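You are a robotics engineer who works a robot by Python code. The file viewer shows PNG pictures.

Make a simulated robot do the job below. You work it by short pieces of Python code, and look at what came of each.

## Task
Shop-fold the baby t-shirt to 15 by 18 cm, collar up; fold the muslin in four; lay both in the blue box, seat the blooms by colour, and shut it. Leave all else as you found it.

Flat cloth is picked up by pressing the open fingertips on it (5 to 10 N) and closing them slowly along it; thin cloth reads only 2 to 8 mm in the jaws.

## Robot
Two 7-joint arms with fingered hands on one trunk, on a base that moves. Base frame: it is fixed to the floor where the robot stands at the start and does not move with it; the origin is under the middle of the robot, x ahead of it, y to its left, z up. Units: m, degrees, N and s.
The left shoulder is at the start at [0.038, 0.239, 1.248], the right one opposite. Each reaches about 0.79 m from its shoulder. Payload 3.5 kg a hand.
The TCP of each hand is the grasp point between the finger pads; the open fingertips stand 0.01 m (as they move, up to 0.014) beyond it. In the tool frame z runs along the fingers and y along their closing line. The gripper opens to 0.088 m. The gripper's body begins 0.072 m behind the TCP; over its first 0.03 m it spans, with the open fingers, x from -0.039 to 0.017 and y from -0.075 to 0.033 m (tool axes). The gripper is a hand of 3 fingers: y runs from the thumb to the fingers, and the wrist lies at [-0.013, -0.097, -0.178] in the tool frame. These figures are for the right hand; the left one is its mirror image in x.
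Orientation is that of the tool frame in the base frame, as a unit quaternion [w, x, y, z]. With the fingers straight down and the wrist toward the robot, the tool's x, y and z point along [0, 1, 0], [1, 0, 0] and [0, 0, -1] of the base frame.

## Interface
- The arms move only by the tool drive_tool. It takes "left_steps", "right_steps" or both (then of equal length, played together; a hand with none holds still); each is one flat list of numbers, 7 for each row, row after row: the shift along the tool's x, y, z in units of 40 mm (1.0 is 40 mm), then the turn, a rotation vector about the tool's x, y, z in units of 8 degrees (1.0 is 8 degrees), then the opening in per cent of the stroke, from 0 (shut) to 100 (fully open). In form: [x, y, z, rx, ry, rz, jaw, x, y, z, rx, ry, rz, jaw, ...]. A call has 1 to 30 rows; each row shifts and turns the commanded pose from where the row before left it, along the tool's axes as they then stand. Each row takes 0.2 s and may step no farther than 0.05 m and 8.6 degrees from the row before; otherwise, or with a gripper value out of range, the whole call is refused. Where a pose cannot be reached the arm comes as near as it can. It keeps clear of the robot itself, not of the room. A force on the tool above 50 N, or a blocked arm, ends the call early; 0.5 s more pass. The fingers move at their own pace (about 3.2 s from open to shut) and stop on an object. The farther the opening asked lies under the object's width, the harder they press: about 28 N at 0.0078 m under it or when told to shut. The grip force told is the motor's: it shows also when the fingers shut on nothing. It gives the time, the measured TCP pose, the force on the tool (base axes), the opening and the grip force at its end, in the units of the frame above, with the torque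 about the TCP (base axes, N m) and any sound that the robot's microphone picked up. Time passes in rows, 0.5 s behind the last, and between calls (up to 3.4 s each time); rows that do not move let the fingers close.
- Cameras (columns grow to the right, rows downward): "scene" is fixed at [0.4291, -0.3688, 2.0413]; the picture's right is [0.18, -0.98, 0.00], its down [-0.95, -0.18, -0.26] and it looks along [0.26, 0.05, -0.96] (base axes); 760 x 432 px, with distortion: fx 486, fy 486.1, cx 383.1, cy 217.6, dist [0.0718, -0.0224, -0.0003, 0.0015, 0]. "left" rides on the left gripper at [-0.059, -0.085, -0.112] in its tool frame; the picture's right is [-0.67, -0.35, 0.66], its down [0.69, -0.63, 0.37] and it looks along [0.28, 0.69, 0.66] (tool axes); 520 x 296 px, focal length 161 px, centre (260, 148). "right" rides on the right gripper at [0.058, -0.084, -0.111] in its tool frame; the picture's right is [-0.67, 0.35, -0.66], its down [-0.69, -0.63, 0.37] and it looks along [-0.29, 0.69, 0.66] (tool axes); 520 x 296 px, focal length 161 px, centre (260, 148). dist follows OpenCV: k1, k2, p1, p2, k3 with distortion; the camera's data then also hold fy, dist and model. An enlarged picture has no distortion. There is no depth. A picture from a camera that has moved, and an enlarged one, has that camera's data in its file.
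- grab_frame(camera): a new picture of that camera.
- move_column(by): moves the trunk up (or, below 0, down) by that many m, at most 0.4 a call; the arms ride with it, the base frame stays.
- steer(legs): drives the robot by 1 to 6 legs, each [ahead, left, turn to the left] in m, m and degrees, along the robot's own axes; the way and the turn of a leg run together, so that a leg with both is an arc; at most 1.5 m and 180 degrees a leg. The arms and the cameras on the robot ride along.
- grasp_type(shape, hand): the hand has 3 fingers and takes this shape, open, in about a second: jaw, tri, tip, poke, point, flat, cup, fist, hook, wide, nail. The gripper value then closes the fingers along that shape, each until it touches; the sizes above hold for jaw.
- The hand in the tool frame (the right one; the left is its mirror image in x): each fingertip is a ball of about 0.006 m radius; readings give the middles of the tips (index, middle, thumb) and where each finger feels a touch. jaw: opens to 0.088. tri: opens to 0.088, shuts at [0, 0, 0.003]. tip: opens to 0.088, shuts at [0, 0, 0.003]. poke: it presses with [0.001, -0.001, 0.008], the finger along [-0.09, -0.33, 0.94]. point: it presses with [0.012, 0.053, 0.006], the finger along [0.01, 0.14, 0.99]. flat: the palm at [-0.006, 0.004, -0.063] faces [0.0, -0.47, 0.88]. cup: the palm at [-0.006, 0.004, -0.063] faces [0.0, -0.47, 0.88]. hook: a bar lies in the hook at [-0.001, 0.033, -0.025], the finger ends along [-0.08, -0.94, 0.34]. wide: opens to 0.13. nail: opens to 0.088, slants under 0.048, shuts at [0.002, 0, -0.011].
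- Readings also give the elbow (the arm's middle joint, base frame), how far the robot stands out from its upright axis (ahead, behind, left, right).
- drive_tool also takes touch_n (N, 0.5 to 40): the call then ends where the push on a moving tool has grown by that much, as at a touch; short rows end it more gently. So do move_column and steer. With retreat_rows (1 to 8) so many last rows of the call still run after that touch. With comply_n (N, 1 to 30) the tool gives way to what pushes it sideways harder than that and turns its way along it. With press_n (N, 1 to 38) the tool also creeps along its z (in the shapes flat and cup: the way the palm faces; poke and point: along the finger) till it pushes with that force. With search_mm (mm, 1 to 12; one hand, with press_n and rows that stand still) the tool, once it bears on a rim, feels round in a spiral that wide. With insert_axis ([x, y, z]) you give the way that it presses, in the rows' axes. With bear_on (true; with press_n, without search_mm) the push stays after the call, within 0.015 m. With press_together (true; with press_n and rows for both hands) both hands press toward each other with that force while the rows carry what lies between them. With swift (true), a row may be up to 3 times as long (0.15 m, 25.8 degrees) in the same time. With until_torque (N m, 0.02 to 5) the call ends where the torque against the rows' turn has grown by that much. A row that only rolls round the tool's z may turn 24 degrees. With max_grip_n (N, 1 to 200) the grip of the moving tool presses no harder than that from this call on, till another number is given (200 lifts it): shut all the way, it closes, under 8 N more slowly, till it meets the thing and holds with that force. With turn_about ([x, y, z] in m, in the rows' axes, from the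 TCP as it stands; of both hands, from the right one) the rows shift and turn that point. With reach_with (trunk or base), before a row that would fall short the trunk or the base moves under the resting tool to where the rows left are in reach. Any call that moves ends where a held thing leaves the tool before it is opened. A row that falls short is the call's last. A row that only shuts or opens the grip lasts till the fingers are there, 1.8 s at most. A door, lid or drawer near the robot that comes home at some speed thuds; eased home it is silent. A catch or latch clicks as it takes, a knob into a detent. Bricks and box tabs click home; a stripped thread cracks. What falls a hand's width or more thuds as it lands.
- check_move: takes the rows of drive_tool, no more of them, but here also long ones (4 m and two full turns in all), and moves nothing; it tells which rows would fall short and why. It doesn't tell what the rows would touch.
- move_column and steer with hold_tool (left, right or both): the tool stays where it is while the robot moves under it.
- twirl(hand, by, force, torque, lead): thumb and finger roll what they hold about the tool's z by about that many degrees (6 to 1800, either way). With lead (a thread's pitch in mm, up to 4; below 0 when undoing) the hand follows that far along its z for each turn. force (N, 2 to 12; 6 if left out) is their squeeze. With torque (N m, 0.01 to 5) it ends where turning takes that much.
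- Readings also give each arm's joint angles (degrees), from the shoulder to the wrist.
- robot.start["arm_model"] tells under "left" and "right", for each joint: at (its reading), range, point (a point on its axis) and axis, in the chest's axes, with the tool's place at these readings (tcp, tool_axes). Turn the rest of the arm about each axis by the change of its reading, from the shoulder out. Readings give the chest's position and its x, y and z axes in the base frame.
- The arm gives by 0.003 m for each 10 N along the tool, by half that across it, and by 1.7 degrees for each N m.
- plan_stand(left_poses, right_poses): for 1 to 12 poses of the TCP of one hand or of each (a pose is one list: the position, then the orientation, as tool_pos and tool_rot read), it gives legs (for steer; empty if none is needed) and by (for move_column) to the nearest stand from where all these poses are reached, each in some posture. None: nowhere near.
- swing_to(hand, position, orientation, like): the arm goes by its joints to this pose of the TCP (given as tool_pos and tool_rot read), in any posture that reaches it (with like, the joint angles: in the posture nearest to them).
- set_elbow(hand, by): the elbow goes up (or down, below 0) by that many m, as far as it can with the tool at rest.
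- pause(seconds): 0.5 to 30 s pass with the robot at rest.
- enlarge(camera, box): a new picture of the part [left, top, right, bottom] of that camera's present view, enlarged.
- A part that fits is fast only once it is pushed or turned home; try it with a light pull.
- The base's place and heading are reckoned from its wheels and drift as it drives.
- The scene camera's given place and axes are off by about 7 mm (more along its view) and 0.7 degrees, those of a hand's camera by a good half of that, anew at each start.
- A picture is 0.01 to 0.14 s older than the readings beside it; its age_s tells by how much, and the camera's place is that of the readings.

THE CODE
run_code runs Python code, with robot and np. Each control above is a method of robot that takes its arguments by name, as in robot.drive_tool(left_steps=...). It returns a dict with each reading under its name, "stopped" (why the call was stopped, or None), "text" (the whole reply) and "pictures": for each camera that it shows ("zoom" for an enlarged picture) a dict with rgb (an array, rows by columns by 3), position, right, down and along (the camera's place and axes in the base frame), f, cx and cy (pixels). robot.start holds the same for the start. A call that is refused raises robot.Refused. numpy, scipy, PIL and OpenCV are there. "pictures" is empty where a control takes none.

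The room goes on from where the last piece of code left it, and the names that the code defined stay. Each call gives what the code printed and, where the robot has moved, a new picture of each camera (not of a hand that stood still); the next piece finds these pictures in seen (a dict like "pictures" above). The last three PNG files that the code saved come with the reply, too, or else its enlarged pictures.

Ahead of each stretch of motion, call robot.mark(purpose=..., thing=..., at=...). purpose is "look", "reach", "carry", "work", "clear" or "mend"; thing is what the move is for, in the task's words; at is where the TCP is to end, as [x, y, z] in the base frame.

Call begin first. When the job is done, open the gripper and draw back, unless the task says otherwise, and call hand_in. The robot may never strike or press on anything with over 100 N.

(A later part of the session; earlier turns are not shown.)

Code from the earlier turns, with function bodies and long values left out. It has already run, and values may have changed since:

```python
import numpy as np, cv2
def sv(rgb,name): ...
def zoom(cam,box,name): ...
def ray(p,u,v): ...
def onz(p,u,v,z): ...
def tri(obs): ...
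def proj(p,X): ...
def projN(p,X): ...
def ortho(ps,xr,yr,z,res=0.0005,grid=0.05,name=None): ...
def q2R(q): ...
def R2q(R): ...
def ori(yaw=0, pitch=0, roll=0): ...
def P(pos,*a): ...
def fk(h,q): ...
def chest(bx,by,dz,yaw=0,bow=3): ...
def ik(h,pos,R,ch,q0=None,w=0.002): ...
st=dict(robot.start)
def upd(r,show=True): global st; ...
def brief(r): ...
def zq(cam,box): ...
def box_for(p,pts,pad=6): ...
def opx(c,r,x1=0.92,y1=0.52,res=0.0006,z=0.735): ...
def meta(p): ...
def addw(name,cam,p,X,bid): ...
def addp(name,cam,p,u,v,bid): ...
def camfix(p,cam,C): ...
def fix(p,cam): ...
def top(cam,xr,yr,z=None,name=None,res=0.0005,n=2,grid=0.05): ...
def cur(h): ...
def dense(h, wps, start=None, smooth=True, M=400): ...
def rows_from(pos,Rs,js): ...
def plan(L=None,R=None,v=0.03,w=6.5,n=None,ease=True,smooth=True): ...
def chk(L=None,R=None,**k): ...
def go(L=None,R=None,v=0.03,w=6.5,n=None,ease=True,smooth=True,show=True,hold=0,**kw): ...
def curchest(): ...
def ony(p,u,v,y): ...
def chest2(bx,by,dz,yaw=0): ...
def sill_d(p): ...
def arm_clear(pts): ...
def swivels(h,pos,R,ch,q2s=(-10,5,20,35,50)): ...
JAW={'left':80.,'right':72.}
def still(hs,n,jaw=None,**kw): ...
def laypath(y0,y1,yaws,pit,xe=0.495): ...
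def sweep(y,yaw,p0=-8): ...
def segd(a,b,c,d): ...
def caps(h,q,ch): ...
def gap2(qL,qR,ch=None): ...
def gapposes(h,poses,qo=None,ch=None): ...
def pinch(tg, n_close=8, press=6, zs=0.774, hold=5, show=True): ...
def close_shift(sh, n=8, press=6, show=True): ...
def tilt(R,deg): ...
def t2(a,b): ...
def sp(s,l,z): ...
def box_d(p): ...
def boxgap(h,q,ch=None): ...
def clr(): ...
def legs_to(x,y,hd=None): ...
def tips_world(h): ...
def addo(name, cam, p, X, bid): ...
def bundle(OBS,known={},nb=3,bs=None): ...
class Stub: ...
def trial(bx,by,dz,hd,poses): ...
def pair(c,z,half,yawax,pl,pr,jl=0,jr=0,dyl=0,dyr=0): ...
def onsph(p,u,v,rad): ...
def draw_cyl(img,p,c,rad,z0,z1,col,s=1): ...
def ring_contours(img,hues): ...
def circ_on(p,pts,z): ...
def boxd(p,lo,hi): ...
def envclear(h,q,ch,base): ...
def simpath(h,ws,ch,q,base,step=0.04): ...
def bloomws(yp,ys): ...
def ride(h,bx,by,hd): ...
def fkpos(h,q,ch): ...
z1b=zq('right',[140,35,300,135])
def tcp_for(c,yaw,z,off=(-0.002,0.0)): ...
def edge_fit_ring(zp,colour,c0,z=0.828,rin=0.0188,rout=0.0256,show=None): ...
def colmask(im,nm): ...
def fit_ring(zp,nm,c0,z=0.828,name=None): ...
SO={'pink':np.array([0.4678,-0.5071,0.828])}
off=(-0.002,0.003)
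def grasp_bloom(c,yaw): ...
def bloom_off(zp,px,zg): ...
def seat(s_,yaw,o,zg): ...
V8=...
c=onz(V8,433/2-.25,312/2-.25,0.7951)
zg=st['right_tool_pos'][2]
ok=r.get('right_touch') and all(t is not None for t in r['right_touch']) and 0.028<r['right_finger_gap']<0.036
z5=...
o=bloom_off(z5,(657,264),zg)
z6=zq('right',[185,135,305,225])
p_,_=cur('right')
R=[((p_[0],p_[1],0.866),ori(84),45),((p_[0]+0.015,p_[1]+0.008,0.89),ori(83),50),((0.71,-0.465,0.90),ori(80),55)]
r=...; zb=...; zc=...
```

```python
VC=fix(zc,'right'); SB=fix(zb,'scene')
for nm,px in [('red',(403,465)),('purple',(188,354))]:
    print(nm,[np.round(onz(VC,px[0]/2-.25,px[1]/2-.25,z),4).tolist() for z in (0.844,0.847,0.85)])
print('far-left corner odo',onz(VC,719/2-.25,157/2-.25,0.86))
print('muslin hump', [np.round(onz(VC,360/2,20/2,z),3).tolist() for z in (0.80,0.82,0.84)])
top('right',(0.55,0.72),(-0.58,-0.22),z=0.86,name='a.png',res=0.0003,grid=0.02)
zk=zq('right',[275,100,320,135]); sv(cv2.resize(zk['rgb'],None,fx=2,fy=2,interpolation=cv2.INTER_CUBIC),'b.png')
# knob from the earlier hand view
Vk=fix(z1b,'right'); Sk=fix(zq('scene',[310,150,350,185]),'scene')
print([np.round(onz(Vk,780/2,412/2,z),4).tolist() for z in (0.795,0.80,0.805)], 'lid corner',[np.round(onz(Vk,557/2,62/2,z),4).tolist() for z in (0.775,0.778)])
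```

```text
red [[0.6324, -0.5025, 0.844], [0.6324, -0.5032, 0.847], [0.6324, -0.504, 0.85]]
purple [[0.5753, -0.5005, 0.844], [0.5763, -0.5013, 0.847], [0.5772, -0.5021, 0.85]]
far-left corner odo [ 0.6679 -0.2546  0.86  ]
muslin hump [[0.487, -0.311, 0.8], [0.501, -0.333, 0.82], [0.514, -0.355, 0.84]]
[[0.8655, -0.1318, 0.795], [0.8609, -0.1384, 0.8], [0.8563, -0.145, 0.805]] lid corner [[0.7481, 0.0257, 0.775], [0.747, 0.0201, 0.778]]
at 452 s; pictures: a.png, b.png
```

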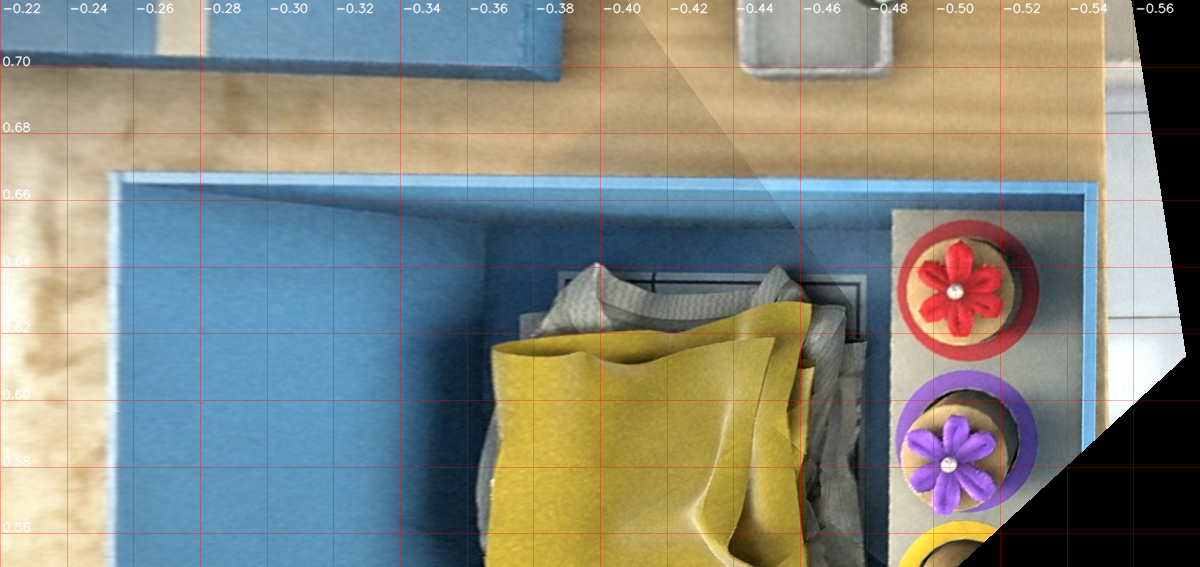

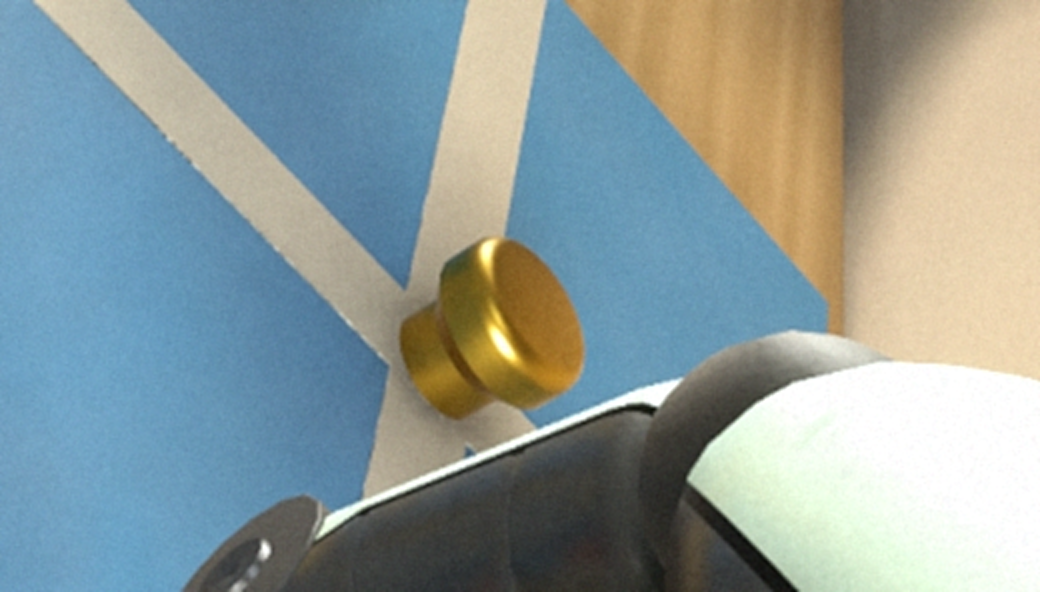

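```python
K=np.array([0.861,-0.138,0.80]); yk=72
R=[((0.78,-0.31,0.888),ori(76),55),((0.845,-0.165,0.86),ori(73),55),(tcp_for(K,yk,0.822,(-0.002,0.0015)),ori(yk),54)]
BC=np.array([0.5518,-0.3996])
R2=[(tcp_for(K,yk,0.7975),ori(yk),50),((0.857,-0.139,0.82),ori(yk),10),((0.81,-0.145,0.89),ori(yk),10),((0.73,-0.20,0.93),ori(yk),10),((0.60,-0.36,0.93),ori(yk+1),10),((BC[0],BC[1],0.915),ori(yk+1.2),10),((BC[0],BC[1],0.88),ori(yk+1.2),10)]
t=chk(None,R+R2)['text']
sp_=simpath('right',[cur('right')]+[x[:2] for x in R+R2],curchest(),np.array(st['right_joint angles']),st['robot x, y, heading'][:2],step=0.025); print(sp_)
if 'every row' in t and sp_[0]['shelf']>0.015 and sp_[0]['box']>0.015:
    robot.mark(purpose='reach', thing='lid of the blue box', at=[0.861,-0.138,0.7975])
    r=go(R=R,v=0.03)
    print(clr())
    z8=zq('right',[205,130,325,230]); V8=fix(z8,'right'); i8=cv2.resize(z8['rgb'],None,fx=2,fy=2,interpolation=cv2.INTER_CUBIC)
    draw_cyl(i8,V8,K,0.016,0.80,0.789,(0,255,0),2); draw_cyl(i8,V8,K,0.01,0.777,0.777,(0,255,255),2); sv(i8,'a.png')
```

```text
41 rows; every row is in reach
right fingertips at the last pose, as now bent (base frame): [[0.555, -0.37, 0.876], [0.569, -0.374, 0.876], [0.543, -0.43, 0.876]]
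({'wall': 0.134, 'shelf': 0.031, 'body': 0.167, 'box': 0.041, 'err': 0.0}, [array([ -16.,   56.,   44.,   94.,  132., -113.,  -28.]), array([   9.,   55.,   21.,   95.,  113., -102.,  -14.]), array([ 34.,  43.,   3.,  78.,  93., -95., -11.]), array([ 38.,  38.,   1.,  68.,  86., -89., -17.]), array([ 38.,  37.,   1.,  65.,  84., -85., -21.]), array([ 38.,  38.,   1.,  69.,  86., -88., -17.]), array([ 32.,  45.,   1.,  90.,  94., -97.,   2.]), array([  16.,   55.,   10.,  114.,  104., -100.,   14.]), array([ -26.,   45.,   48.,  134.,  124., -106.,   -0.]), array([ -35.,   35.,   55.,  137.,  128., -109.,   -9.]), array([ -33.,   29.,   50.,  135.,  123., -111.,  -14.])])
t 455.7 stopped: None
  left [0.3356, 0.2724, 0.9302] F [0.4, -0.4, -0.9] gap 0.0372 grip 0.0 elb [-0.039, 0.359, 1.148] q [10.0, 91.4, -10.9, 138.1, 89.1, -54.6, 29.4]
  right [0.8572, -0.1375, 0.8219] F [1.6, 0.1, -0.4] gap 0.0478 grip 0.1 elb [0.585, -0.367, 0.963] q [37.4, 39.4, -0.1, 70.4, 86.9, -88.3, -15.8]
   left_fingertips : [[-0.005, 0.0256, 0.0035], [0.0092, 0.0251, 0.0036], [-0.0003, -0.0262, 0.0029]]
   right_fingertips : [[0.005, 0.0299, 0.003], [-0.0088, 0.0295, 0.003], [-0.0005, -0.0308, 0.0024]]
   right joints allow a turn about the tool's z of : [170.0, -40.0]
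   trunk travel left (down, up) : [-0.228, 0.226]
   robot x, y, heading : [0.1676, -0.1475, 32.7]
   chest position : [0.1818, -0.1403, 1.1512]
   stops so far : 1
  clearance sill/window [0.281 0.249] box R [0.051, 0.056, 0.15, 0.164, 0.194, 0.111] arms 0.37
None
at 456 s; pictures: scene, right, a.png
```

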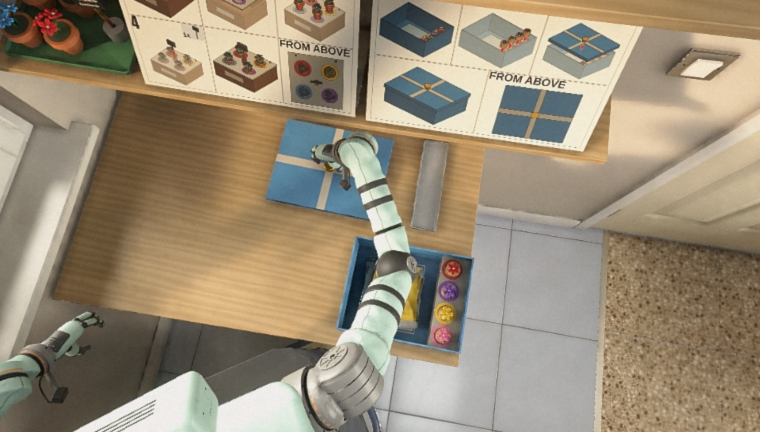

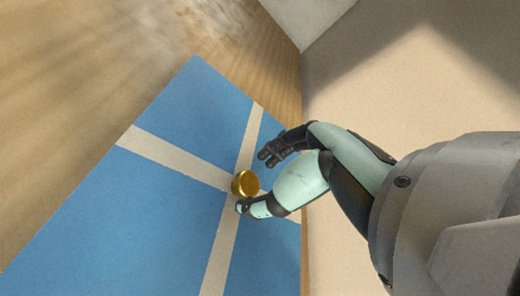

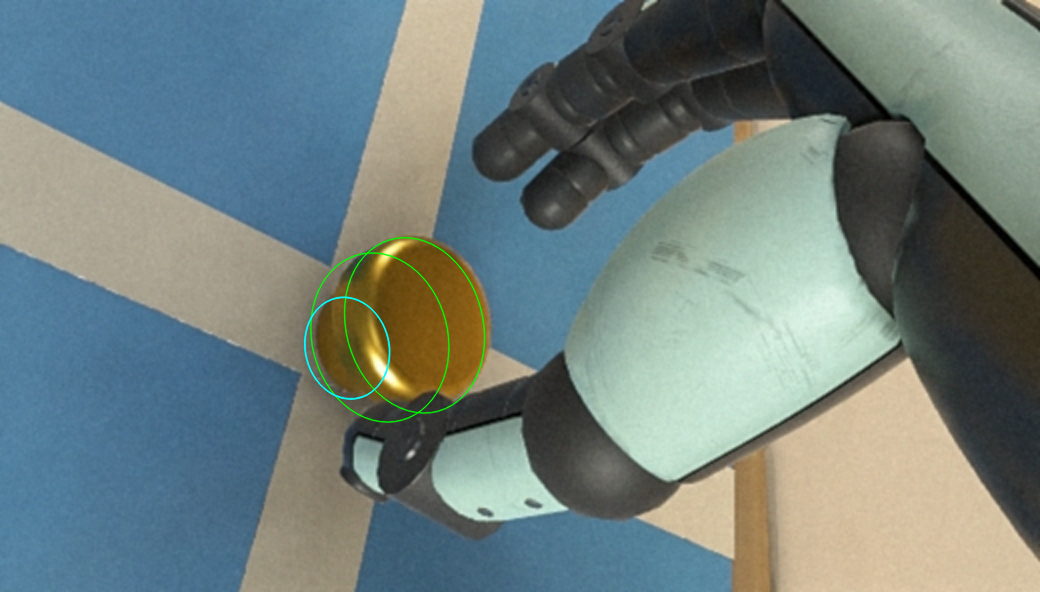

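```python
VK2=fix(zk,'right'); h=lambda u,v:(u/2-.25,v/2-.25)
print('cap top',tri([(Vk,*h(783,411)),(VK2,*h(538,314)),(V8,*h(433,318))]))
print('ribbon corner near-left',tri([(Vk,*h(729,400)),(VK2,*h(405,288)),(V8,*h(331,266))]))
print('ribbon corner near-right',tri([(Vk,*h(727,443)),(VK2,*h(388,365)),(V8,*h(302,374))]))
for K2,zt in [((0.8625,-0.137),0.803)]:
    i8=cv2.resize(z8['rgb'],None,fx=2,fy=2,interpolation=cv2.INTER_CUBIC); ik_=cv2.resize(zk['rgb'],None,fx=2,fy=2,interpolation=cv2.INTER_CUBIC)
    for im,V in ((i8,V8),(ik_,VK2)):
        draw_cyl(im,V,K2,0.0158,zt-0.002,zt-0.011,(0,255,0),2); draw_cyl(im,V,K2,0.01,0.778,0.778,(0,255,255),2)
sv(i8,'a.png'); sv(ik_,'b.png')
```

```text
cap top (array([ 0.8628, -0.1365,  0.8006]), [0.0008, 0.0004, 0.0007])
ribbon corner near-left (array([ 0.8499, -0.1245,  0.7796]), [0.0014, 0.0006, 0.0015])
ribbon corner near-right (array([ 0.8505, -0.1467,  0.778 ]), [0.0008, 0.0006, 0.0014])
at 456 s; pictures: a.png, b.png
```

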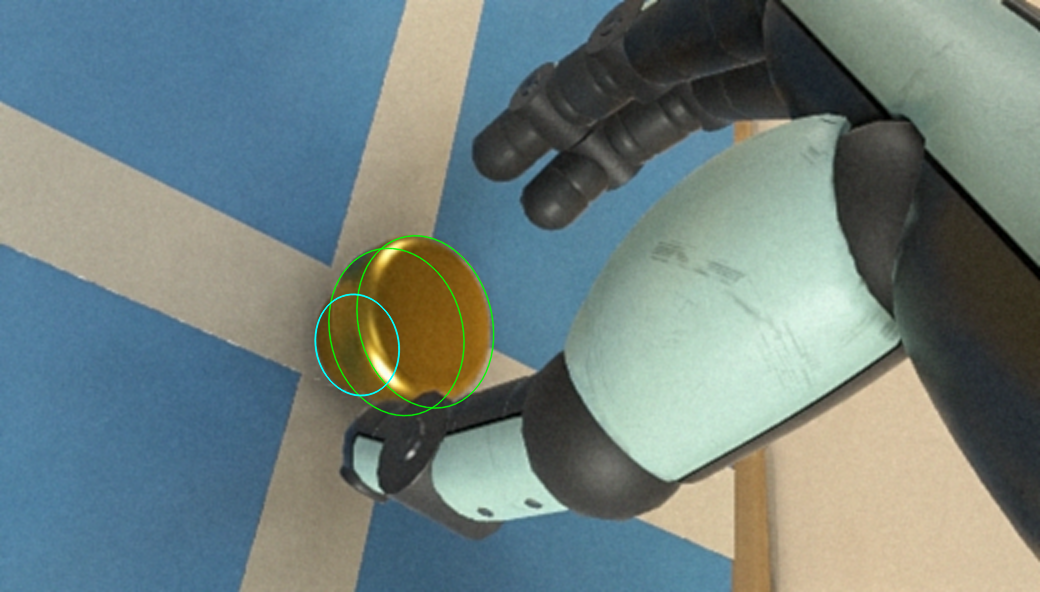

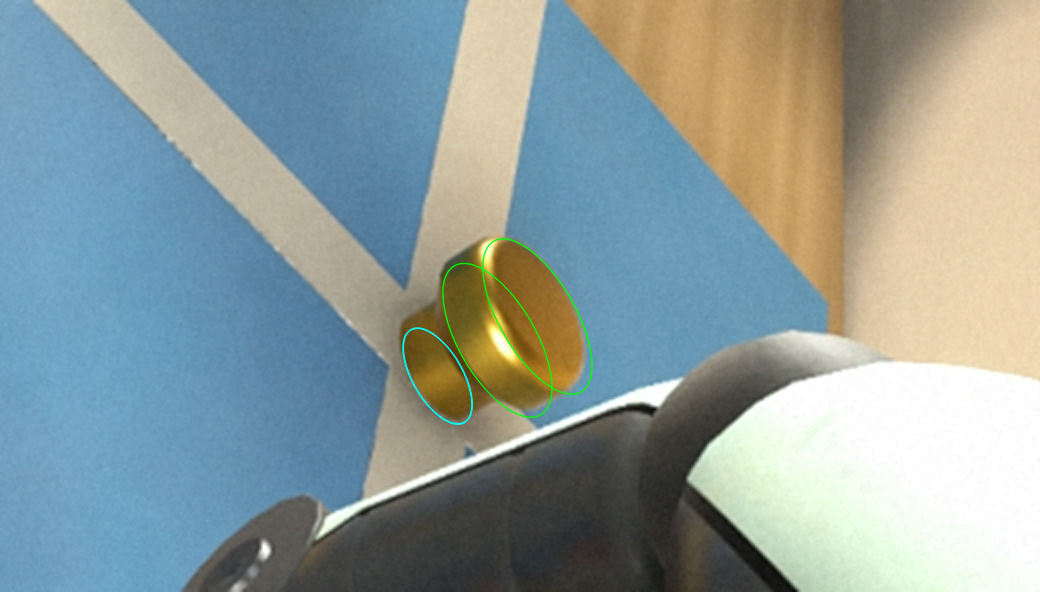

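```python
K=np.array([0.8622,-0.1365,0.80])
r=go(R=[(tcp_for(K,yk,0.7982,(-0.002,0.001)),ori(yk),48)],v=0.009,show=False)
r=still(['right'],4,jaw=10,max_grip_n=25)
print({k:r[k] for k in r if 'touch' in k}); zgl=st['right_tool_pos'][2]; PG=cur('right')
ok=r.get('right_touch') and all(t is not None for t in r['right_touch']) and 0.022<r['right_finger_gap']<0.034
zg0=zq('right',[60,20,330,296]); VG0=fix(zg0,'right')
if ok:
    robot.mark(purpose='carry', thing='lid of the blue box', at=[0.552,-0.40,0.882])
    p_,_=cur('right')
    r=go(R=[((p_[0]-0.001,p_[1],zgl+0.012),ori(yk),10),((p_[0]-0.012,p_[1]-0.001,zgl+0.04),ori(yk),10)],v=0.01,hold=1)
    print({k:r[k] for k in r if 'touch' in k})
    zg1=zq('right',[60,20,330,296]); sv(cv2.addWeighted(zg0['rgb'],0.5,zg1['rgb'],0.5,0),'a.png')
```

```text
t 458.7 stopped: None
  left [0.3352, 0.2724, 0.9302] F [0.6, -0.6, -0.9] gap 0.0372 grip 0.0 elb [-0.039, 0.359, 1.148] q [10.0, 91.3, -11.0, 138.1, 89.1, -54.6, 29.4]
  right [0.86, -0.1367, 0.7996] F [0.0, 2.4, 1.6] gap 0.0227 grip 25.3 elb [0.583, -0.36, 0.958] q [37.4, 37.8, 0.0, 66.2, 85.6, -84.9, -20.7]
   left_mean force : [0.41, -0.51, -0.75]
   left_fingertips : [[-0.005, 0.0256, 0.0035], [0.0092, 0.0251, 0.0036], [-0.0003, -0.0262, 0.0029]]
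   right_mean force : [-0.08, 2.3, 0.13]
   right_fingertips : [[0.0036, 0.0166, 0.0033], [-0.0081, 0.02, 0.0028], [-0.0006, -0.0166, 0.002]]
   right_touch : [[0.0035, 0.0151, 0.0041], [-0.0089, 0.0156, 0.0028], [-0.0017, -0.0129, 0.0025]]
   right joints allow a turn about the tool's z of : [160.0, -40.0]
   trunk travel left (down, up) : [-0.228, 0.226]
   robot x, y, heading : [0.1676, -0.1475, 32.7]
   chest position : [0.1813, -0.1404, 1.1512]
   stops so far : 1
{'right_touch': [[0.0035, 0.0151, 0.0041], [-0.0089, 0.0156, 0.0028], [-0.0017, -0.0129, 0.0025]]}
t 460.5 stopped: None
  left [0.3357, 0.2723, 0.9302] F [-0.4, -0.3, -1.7] gap 0.0372 grip 0.0 elb [-0.039, 0.359, 1.148] q [10.1, 91.1, -11.2, 138.0, 88.9, -54.7, 29.4]
  right [0.848, -0.1383, 0.8387] F [0.6, -0.3, -1.4] gap 0.0224 grip 24.9 elb [0.583, -0.374, 0.963] q [36.2, 40.1, 0.8, 75.2, 87.9, -91.5, -11.4]
   left_fingertips : [[-0.005, 0.0256, 0.0035], [0.0092, 0.0251, 0.0036], [-0.0003, -0.0262, 0.0029]]
   right_fingertips : [[0.0036, 0.0166, 0.0033], [-0.0081, 0.02, 0.0028], [-0.0006, -0.0166, 0.002]]
   right_touch : [[0.0031, 0.0145, 0.0033], [-0.0083, 0.0164, 0.0046], [-0.0008, -0.0128, 0.0028]]
   right joints allow a turn about the tool's z of : [170.0, -50.0]
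   trunk travel left (down, up) : [-0.228, 0.226]
   robot x, y, heading : [0.1676, -0.1475, 32.7]
   chest position : [0.1817, -0.1406, 1.1519]
   stops so far : 1
{'right_touch': [[0.0031, 0.0145, 0.0033], [-0.0083, 0.0164, 0.0046], [-0.0008, -0.0128, 0.0028]]}
at 460 s; pictures: scene, right, a.png
```

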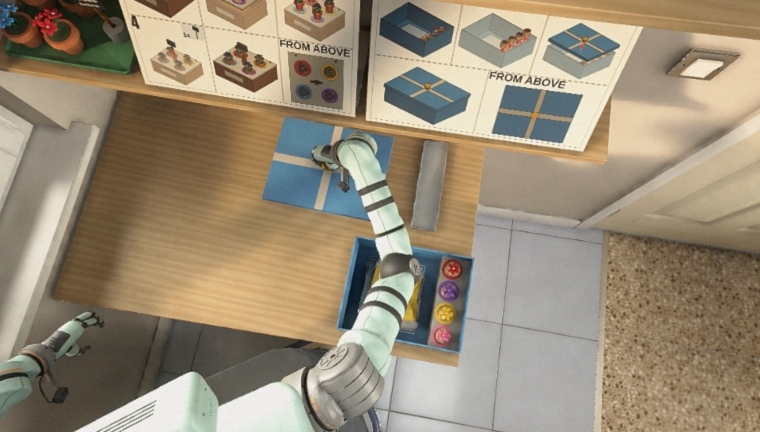

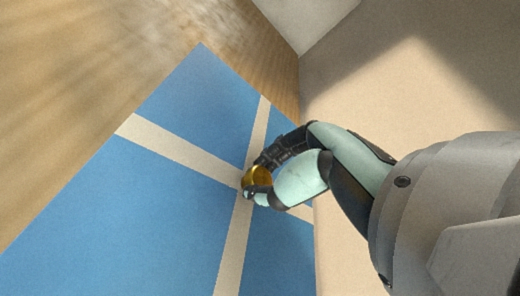

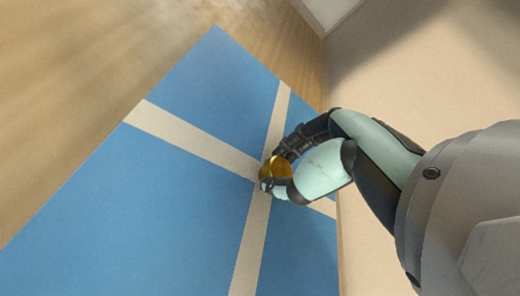

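```python
p_,R_=cur('right')
LO=PG[1].inv().apply(np.array([K[0],K[1],PG[0][2]])-PG[0])[:2]; print('knob in tool',LO)
yl=yk+1.15
R=[((0.832,-0.138,0.878),ori(yk),10),((0.80,-0.145,0.912),ori(yk),10),((0.755,-0.175,0.932),ori(yk),10),((0.61,-0.34,0.935),ori(yl),10),(tcp_for(BC,yl,0.915,LO),ori(yl),10)]
t=chk(None,R+[(tcp_for(BC,yl,0.88,LO),ori(yl),10)])['text']
sp_=simpath('right',[cur('right')]+[x[:2] for x in R],curchest(),np.array(st['right_joint angles']),st['robot x, y, heading'][:2],step=0.015); print(sp_)
if 'every row' in t and sp_[0]['shelf']>0.012:
    r=go(R=R,v=0.022,hold=1)
    print({k:r[k] for k in r if 'touch' in k})
    zg2=zq('right',[60,20,330,296]); sv(cv2.addWeighted(zg0['rgb'],0.5,zg2['rgb'],0.5,0),'a.png')
    top('scene',(0.41,0.70),(-0.57,-0.22),z=st['right_tool_pos'][2]-zgl+0.779,name='b.png',res=0.0003,grid=0.05)
    zoom('left',[300,0,520,130],'c.png')
```

```text
knob in tool [-0.002   0.0009]
21 rows; every row is in reach
right fingertips at the last pose, as now bent (base frame): [[0.551, -0.383, 0.877], [0.564, -0.383, 0.877], [0.545, -0.415, 0.878]]
({'wall': 0.145, 'shelf': 0.016, 'body': 0.186, 'box': 0.047, 'err': 0.0}, [array([ 36.,  40.,   1.,  74.,  88., -91., -12.]), array([ 36.,  43.,   1.,  83.,  92., -96.,  -3.]), array([  32.,   48.,    1.,   94.,   97., -100.,    7.]), array([  23.,   53.,    6.,  108.,  102., -101.,   14.]), array([ -22.,   47.,   45.,  134.,  122., -106.,    4.]), array([ -35.,   34.,   55.,  137.,  129., -110.,   -9.])])
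t 466.2 stopped: None
  left [0.3352, 0.272, 0.9302] F [-1.1, -0.2, -0.5] gap 0.0372 grip 0.1 elb [-0.038, 0.359, 1.147] q [10.5, 91.0, -11.4, 137.8, 89.2, -54.9, 29.2]
  right [0.5502, -0.3999, 0.916] F [0.5, 1.7, -1.9] gap 0.0222 grip 25.3 elb [0.281, -0.572, 0.981] q [-35.6, 34.6, 55.6, 137.3, 129.0, -110.1, -8.1]
   left_fingertips : [[-0.005, 0.0256, 0.0035], [0.0092, 0.0251, 0.0036], [-0.0003, -0.0262, 0.0029]]
   right_fingertips : [[0.0036, 0.0166, 0.0033], [-0.0105, 0.0188, 0.0032], [-0.0006, -0.0166, 0.002]]
   right_touch : [[0.0025, 0.0143, 0.0041], [-0.0087, 0.0159, 0.0032], [-0.0014, -0.0132, 0.003]]
   right joints allow a turn about the tool's z of : [20.0, -170.0]
   trunk travel left (down, up) : [-0.228, 0.226]
   robot x, y, heading : [0.1676, -0.1475, 32.7]
   chest position : [0.1802, -0.1418, 1.1512]
   stops so far : 1
{'right_touch': [[0.0025, 0.0143, 0.0041], [-0.0087, 0.0159, 0.0032], [-0.0014, -0.0132, 0.003]]}
(296, 520, 3)
at 466 s; pictures: scene, right, a.png, b.png, c.png
```

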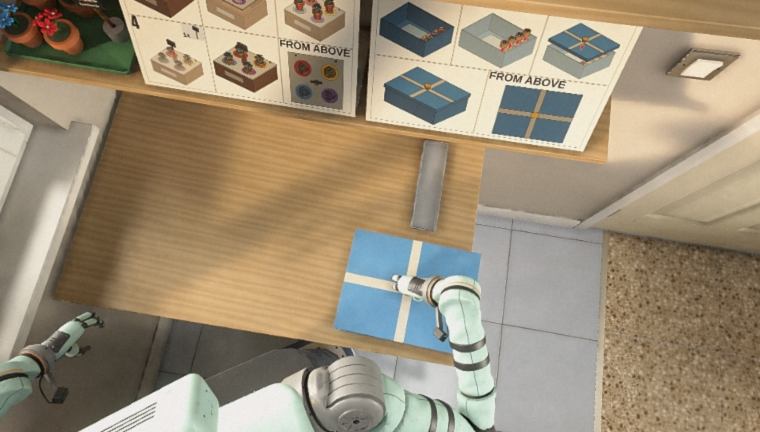

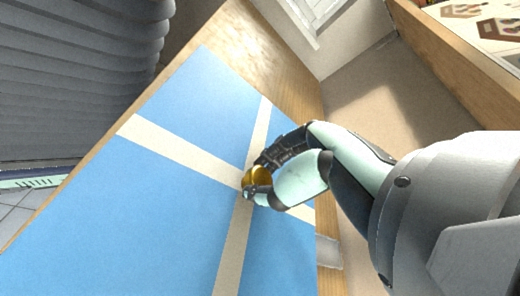

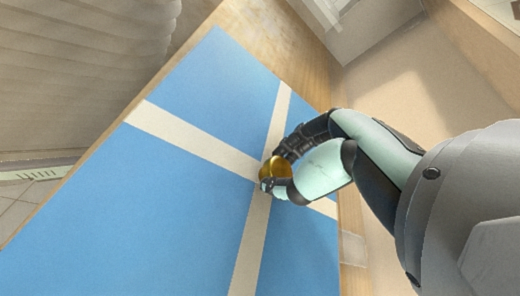

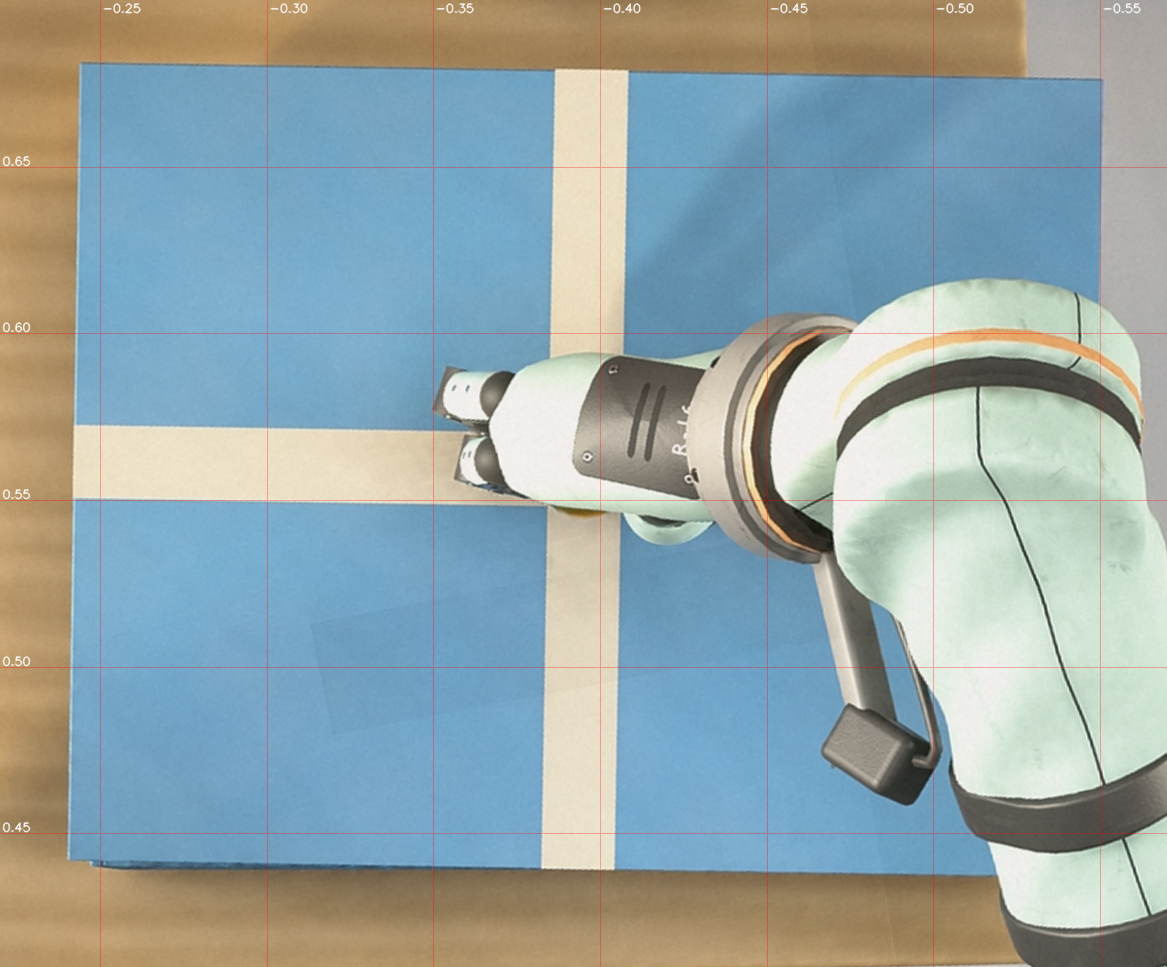

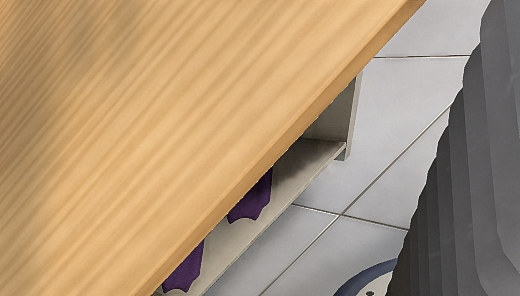

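```python
print(cur('right'))
print(yl,zgl,LO,BC)
r=robot.grab_frame(camera='scene')
print(r['text'][:600])
```

```text
(array([ 0.5502, -0.3999,  0.916 ]), Rotation.from_matrix(array([[-0.9556,  0.2946, -0.0026],
                            [ 0.2946,  0.9556, -0.0037],
                            [ 0.0014, -0.0043, -1.    ]])))
73.15 0.7996 [-0.002   0.0009] [ 0.5518 -0.3996]
taken
at 466 s; pictures: none, as the robot has not moved
```

```python
zl=cur('right')[0][2]-zgl+0.779
ps=top('scene',(0.41,0.70),(-0.57,-0.22),z=zl,res=0.0004,name='lid0.png')
p=robot.grab_frame(camera='scene')['pictures']['scene']; sv(p['rgb'],'sc.png')
p=robot.grab_frame(camera='right')['pictures']['right']; sv(p['rgb'],'rh.png')
print(JAW)
```

```text
{'left': 44.0, 'right': 10.0}
at 466 s; pictures: lid0.png, sc.png, rh.png
```

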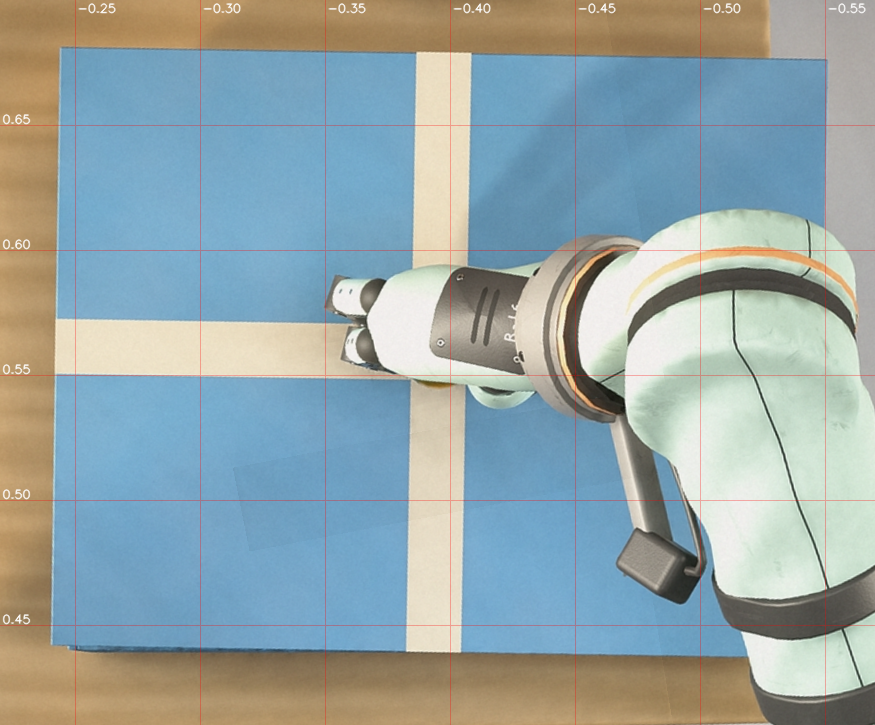

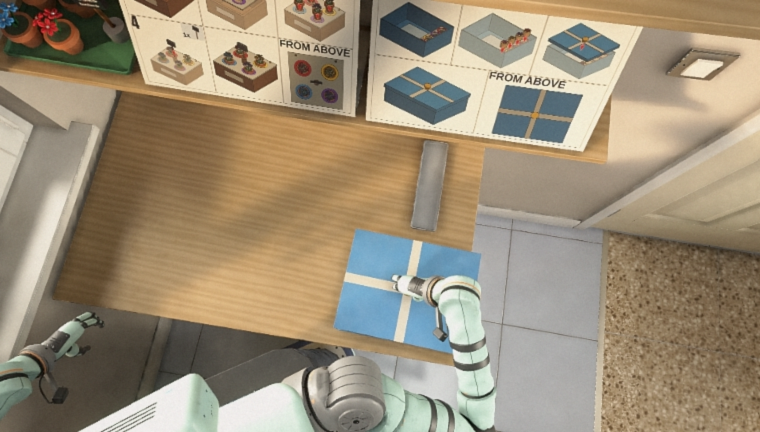

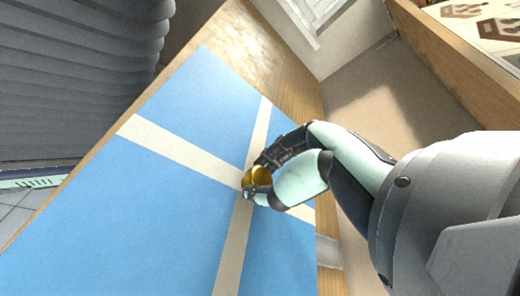

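```python
robot.mark(purpose='carry',thing='lid of the blue box',at=[0.5463,-0.3962,0.884])
yl2=74.0
Rw=[((0.5463,-0.3962,0.906),ori(yl2),10)]
print(chk(None,Rw)['text'][:300])
r=go(R=Rw,n=4)
print(cur('right')[0])
zl=cur('right')[0][2]-zgl+0.779
ps=top('scene',(0.41,0.70),(-0.57,-0.22),z=zl,res=0.0003,name='lid1.png')
```

```text
1 rows; every row is in reach
right fingertips at the last pose, as now bent (base frame): [[0.547, -0.379, 0.902], [0.561, -0.381, 0.902], [0.542, -0.412, 0.903]]
every row is in reach
right fingertips at the last pose, as now bent (base frame): [[0.547, -0.379, 0.902], [0.561, -0.381, 0.902], [0.542, -0.412, 0.903]]
t 467.4 stopped: None
  left [0.335, 0.2721, 0.9302] F [-1.2, -0.2, -0.5] gap 0.0372 grip 0.0 elb [-0.038, 0.359, 1.147] q [10.5, 91.0, -11.4, 137.8, 89.2, -54.9, 29.2]
  right [0.5457, -0.3962, 0.9053] F [0.6, 1.2, -0.5] gap 0.0222 grip 24.8 elb [0.276, -0.566, 0.973] q [-35.2, 32.6, 53.8, 137.4, 127.9, -110.5, -10.4]
   left_fingertips : [[-0.005, 0.0256, 0.0035], [0.0092, 0.0251, 0.0036], [-0.0003, -0.0262, 0.0029]]
   right_fingertips : [[0.0036, 0.0166, 0.0033], [-0.0105, 0.0188, 0.0032], [-0.0006, -0.0166, 0.002]]
   right_touch : [[0.0033, 0.0137, 0.0035], [-0.0094, 0.0164, 0.0031], [-0.0007, -0.0133, 0.0029]]
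   right joints allow a turn about the tool's z of : [20.0, -170.0]
   trunk travel left (down, up) : [-0.228, 0.226]
   robot x, y, heading : [0.1676, -0.1475, 32.7]
   chest position : [0.18, -0.1418, 1.1512]
   stops so far : 1
[ 0.5457 -0.3962  0.9053]
at 467 s; pictures: scene, right, lid1.png
```

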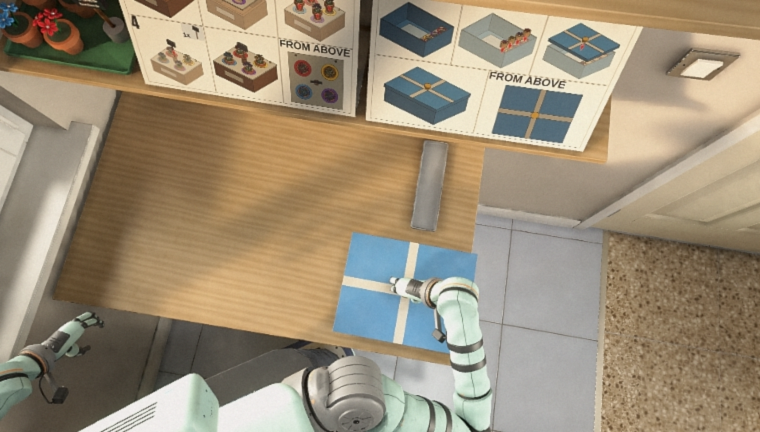

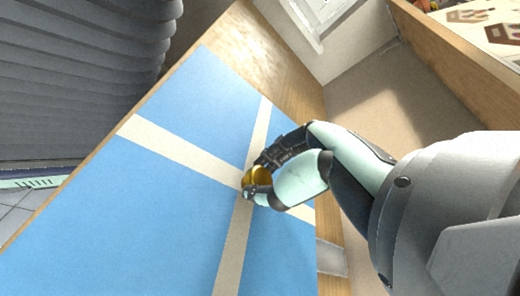

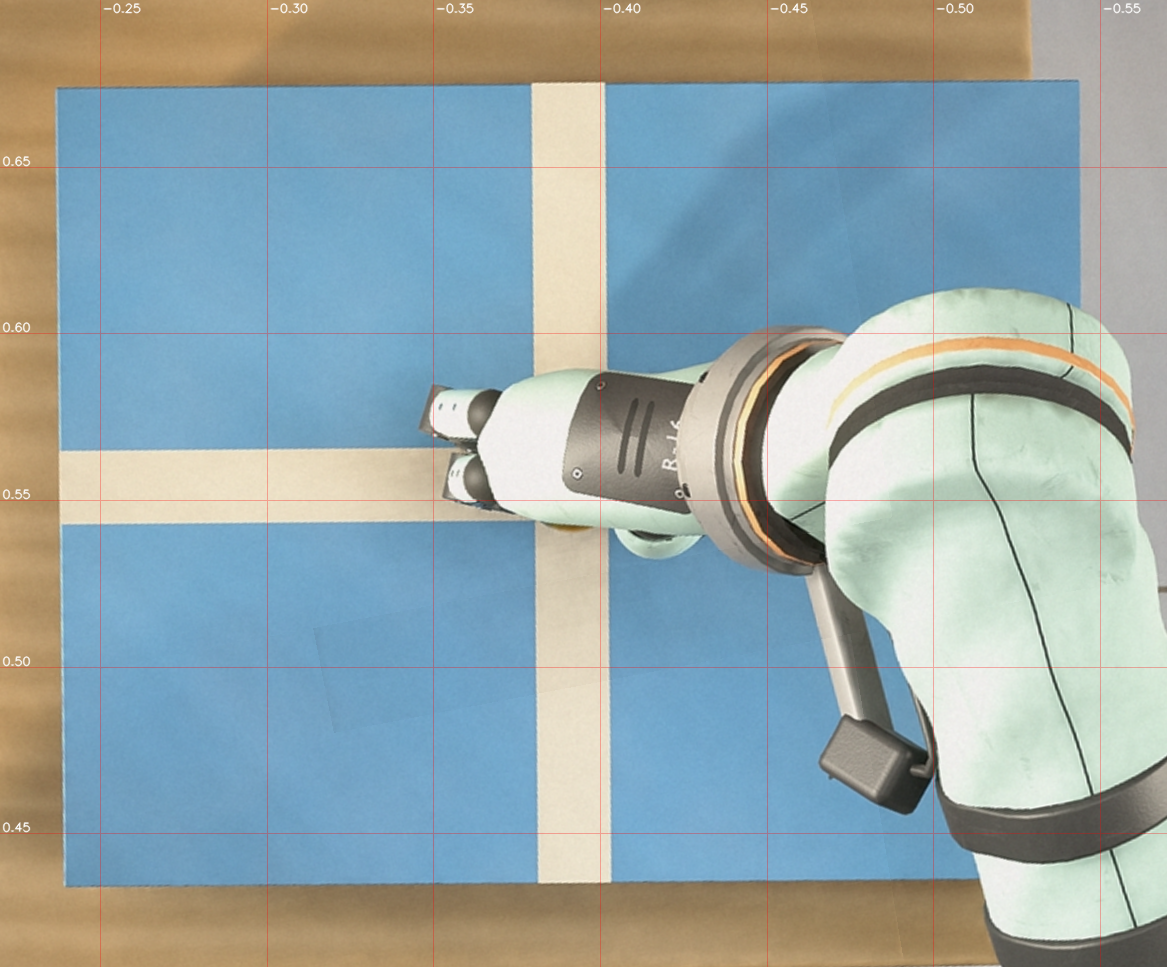

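```python
p0,R_=cur('right'); ya=np.degrees(np.arctan2(R_.as_matrix()[1,1],R_.as_matrix()[0,1])); print(ya)
yl3=ya-0.5
Rw=[((0.5461,-0.3966,0.903),ori(yl3),10),((0.5461,-0.3966,0.893),ori(yl3),10),((0.5461,-0.3966,0.880),ori(yl3),10)]
r=go(R=Rw,n=12,ease=False,smooth=False,touch_n=6)
print(r['text'][:1500])
zl=cur('right')[0][2]-zgl+0.779
ps=top('scene',(0.41,0.70),(-0.57,-0.22),z=zl,res=0.0003,name='lid2.png')
```

```text
74.25770414714594
t 470.5 stopped: stopped in row 12 (right hand): the force on the tool changed by as much as was asked; the commanded pose now lies on the row's line, as far along as the tool got
  left [0.335, 0.2721, 0.9302] F [-1.0, 0.1, -0.6] gap 0.0372 grip 0.1 elb [-0.038, 0.359, 1.147] q [10.5, 91.1, -11.3, 137.8, 89.3, -54.8, 29.3]
  right [0.5468, -0.3967, 0.8837] F [0.2, 0.8, 0.7] gap 0.0222 grip 25.2 elb [0.271, -0.552, 0.957] q [-33.5, 29.1, 51.2, 136.3, 123.9, -111.9, -12.2]
   left_fingertips : [[-0.005, 0.0256, 0.0035], [0.0092, 0.0251, 0.0036], [-0.0003, -0.0262, 0.0029]]
   right_fingertips : [[0.0036, 0.0166, 0.0033], [-0.0105, 0.0188, 0.0032], [-0.0011, -0.0169, 0.0018]]
   right_touch : [[0.0035, 0.0146, 0.0042], [-0.0093, 0.015, 0.0032], [-0.0011, -0.0127, 0.0027]]
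   right joints allow a turn about the tool's z of : [20.0, -180.0]
   trunk travel left (down, up) : [-0.228, 0.227]
   robot x, y, heading : [0.1676, -0.1475, 32.7]
   chest position : [0.1801, -0.1417, 1.1509]
   stops so far : 1
   stopped in row 12 (right hand) : the force on the tool changed by as much as was asked; the commanded pose now lies on the row's line, as far along as the tool got
time_s: 470.5
left_tool_pos: [0.335, 0.2721, 0.9302]
left_tool_rot: [-0.001, 0.754, 0.657, 0.001]
left_contact_force: [-1.0, 0.1, -0.6]
left_ft_torque: [-0.06, -0.07, -0.07]
left_finger_gap: 0.0372
left_grasp_force: 0.1
left_shape: jaw
left_fingertips: [[-0.005, 0.0256, 0.0035], [0.0092, 0.0251, 0.0036], [-0.0003, -0.0262, 0.0029]]
left_joint angles: [10.5, 91.1, -11.3, 137.8, 89.3, -54.8, 29.3]
left_elbow: [-0.038, 0.359, 1.147]
right_tool_pos: [0.5468, -0.3967, 0.8837]
right_tool_rot: [0.0, 0.142, 0.99, -0.002]
right_contact_force: [0.2, 0.8, 0.7]
right_ft_torque: [-0.12, 0.15, -0.08]
right_finger_gap: 0.0222
right_grasp_force: 25.2
right_shape: jaw
right_fingertips: [[0.0036, 0.0166, 0.0033], [-0.0105, 0.0188, 0.0032], [-0.0011, -0.0169, 0.0018]]
right_touch: [[0.0035, 0.0146, 0.0042], [-0.0093, 0.015, 0.0032], [-0.0011, -0.0127, 0.0027]]
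right_joint angles: [-33.5, 29.1, 51.2, 136.3, 123.9, -111.9, -12.2]
right_elbow: [0.271, -0.552, 0.957]
right joints allow a turn about the tool's z of: [20.0, -180.0]
trunk travel left (down, up): [-0.228, 0.227]
robot x, y, heading: [0.1676, -0.1475, 32.7]
stands out: [0.42, 0.26, 0.61, 0.54]
chest position: [0.1801, -0.1417, 1.1509]
chest axes: [[0.8341, 0.5343, -0.1372], [-0.5394, 0.8421, -0.0001], [0.1155, 0.0741, 0.9905]]
stops so far: 1
stopped in row 12 (right hand): the force on the tool changed by as much as was asked; the commanded pose now lies on the row's line, as far along as the tool got
at 471 s; pictures: scene, right, lid2.png
```

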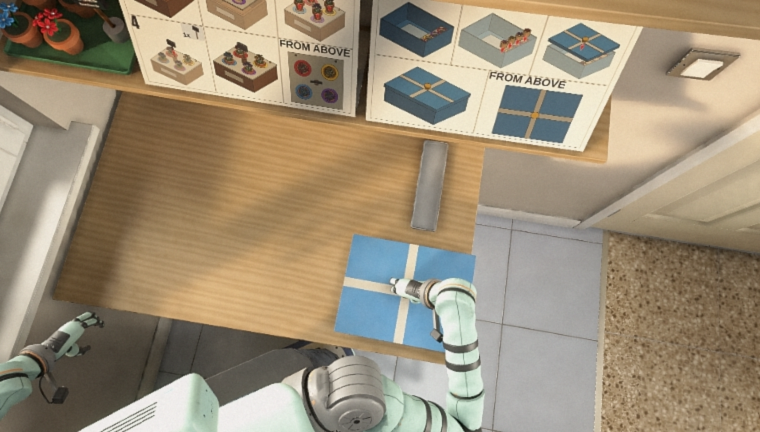

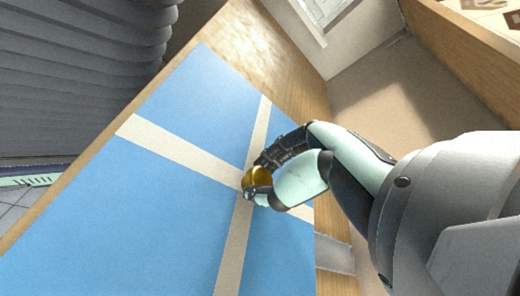

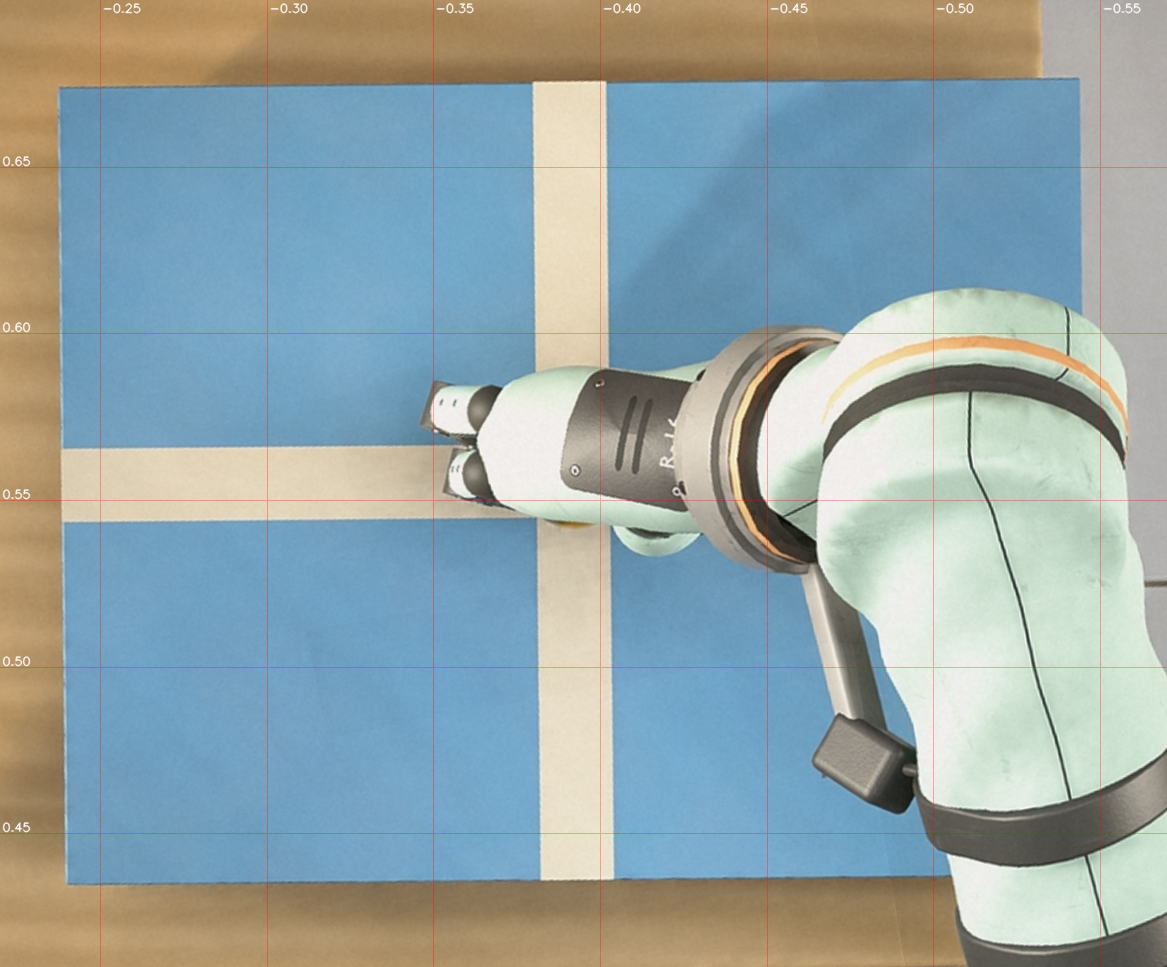

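```python
p=robot.grab_frame(camera='left')['pictures']['left']; sv(p['rgb'],'lh.png')
Rw=[((0.5468,-0.3967,0.925),ori(yl3),50),((0.545,-0.47,0.965),ori(yl3-4),70),((0.53,-0.63,0.98),ori(62),80)]
print(chk(None,Rw)['text'][:600])
```

```text
14 rows; every row is in reach
right fingertips at the last pose, as now bent (base frame): [[0.535, -0.614, 0.975], [0.548, -0.618, 0.975], [0.523, -0.646, 0.976]]
every row is in reach
right fingertips at the last pose, as now bent (base frame): [[0.535, -0.614, 0.975], [0.548, -0.618, 0.975], [0.523, -0.646, 0.976]]
at 471 s; pictures: scene, lh.png
```

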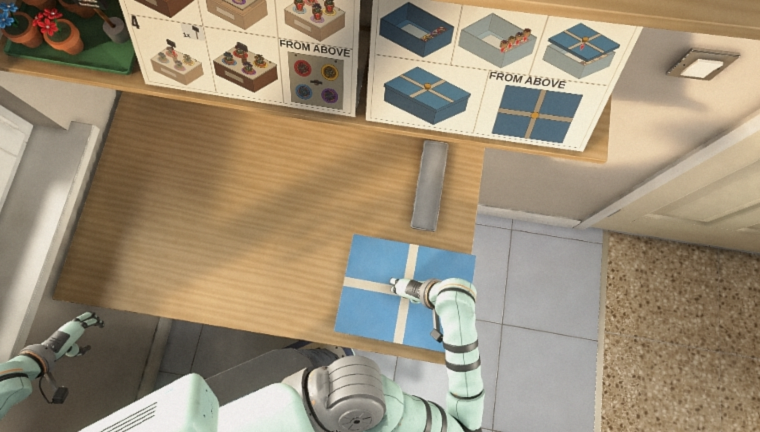

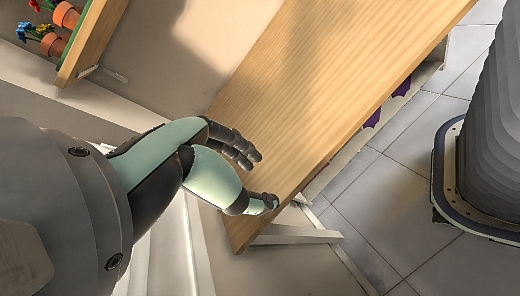

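```python
robot.mark(purpose='clear',thing='lid of the blue box',at=[0.52,-0.64,0.97])
r=still(['right'],2,jaw=47,show=False); print(r['stopped'],r['right_finger_gap'],r['right_contact_force'])
if r['right_finger_gap']>0.032:
    Rw=[((0.5468,-0.3967,0.905),ori(yl3),47),((0.5468,-0.3990,0.930),ori(yl3),50),((0.542,-0.48,0.963),ori(yl3-3),70),((0.52,-0.64,0.97),ori(66),85)]
    r=go(R=Rw,v=0.03)
    ps=top('scene',(0.41,0.70),(-0.57,-0.22),z=0.863,res=0.0003,name='lid3.png')
```

```text
None 0.0408 [1.1, 1.3, 0.3]
t 476.1 stopped: None
  left [0.3348, 0.2716, 0.9304] F [-0.2, 0.7, 0.1] gap 0.0372 grip 0.1 elb [-0.038, 0.359, 1.146] q [10.6, 90.8, -11.6, 137.7, 89.1, -55.0, 29.2]
  right [0.5196, -0.6411, 0.9699] F [2.1, 0.9, 1.1] gap 0.0736 grip 0.1 elb [0.246, -0.607, 1.069] q [-52.1, 40.8, 78.1, 95.7, 157.0, -129.1, -30.8]
   left_fingertips : [[-0.005, 0.0256, 0.0035], [0.0092, 0.0251, 0.0036], [-0.0003, -0.0262, 0.0029]]
   right_fingertips : [[0.005, 0.0433, 0.0031], [-0.0088, 0.0428, 0.003], [0.0003, -0.0445, 0.0017]]
   right joints allow a turn about the tool's z of : [160.0, -10.0]
   trunk travel left (down, up) : [-0.228, 0.227]
   robot x, y, heading : [0.1676, -0.1475, 32.7]
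   chest position : [0.1795, -0.1424, 1.1519]
   stops so far : 1
at 476 s; pictures: scene, right, lid3.png
```

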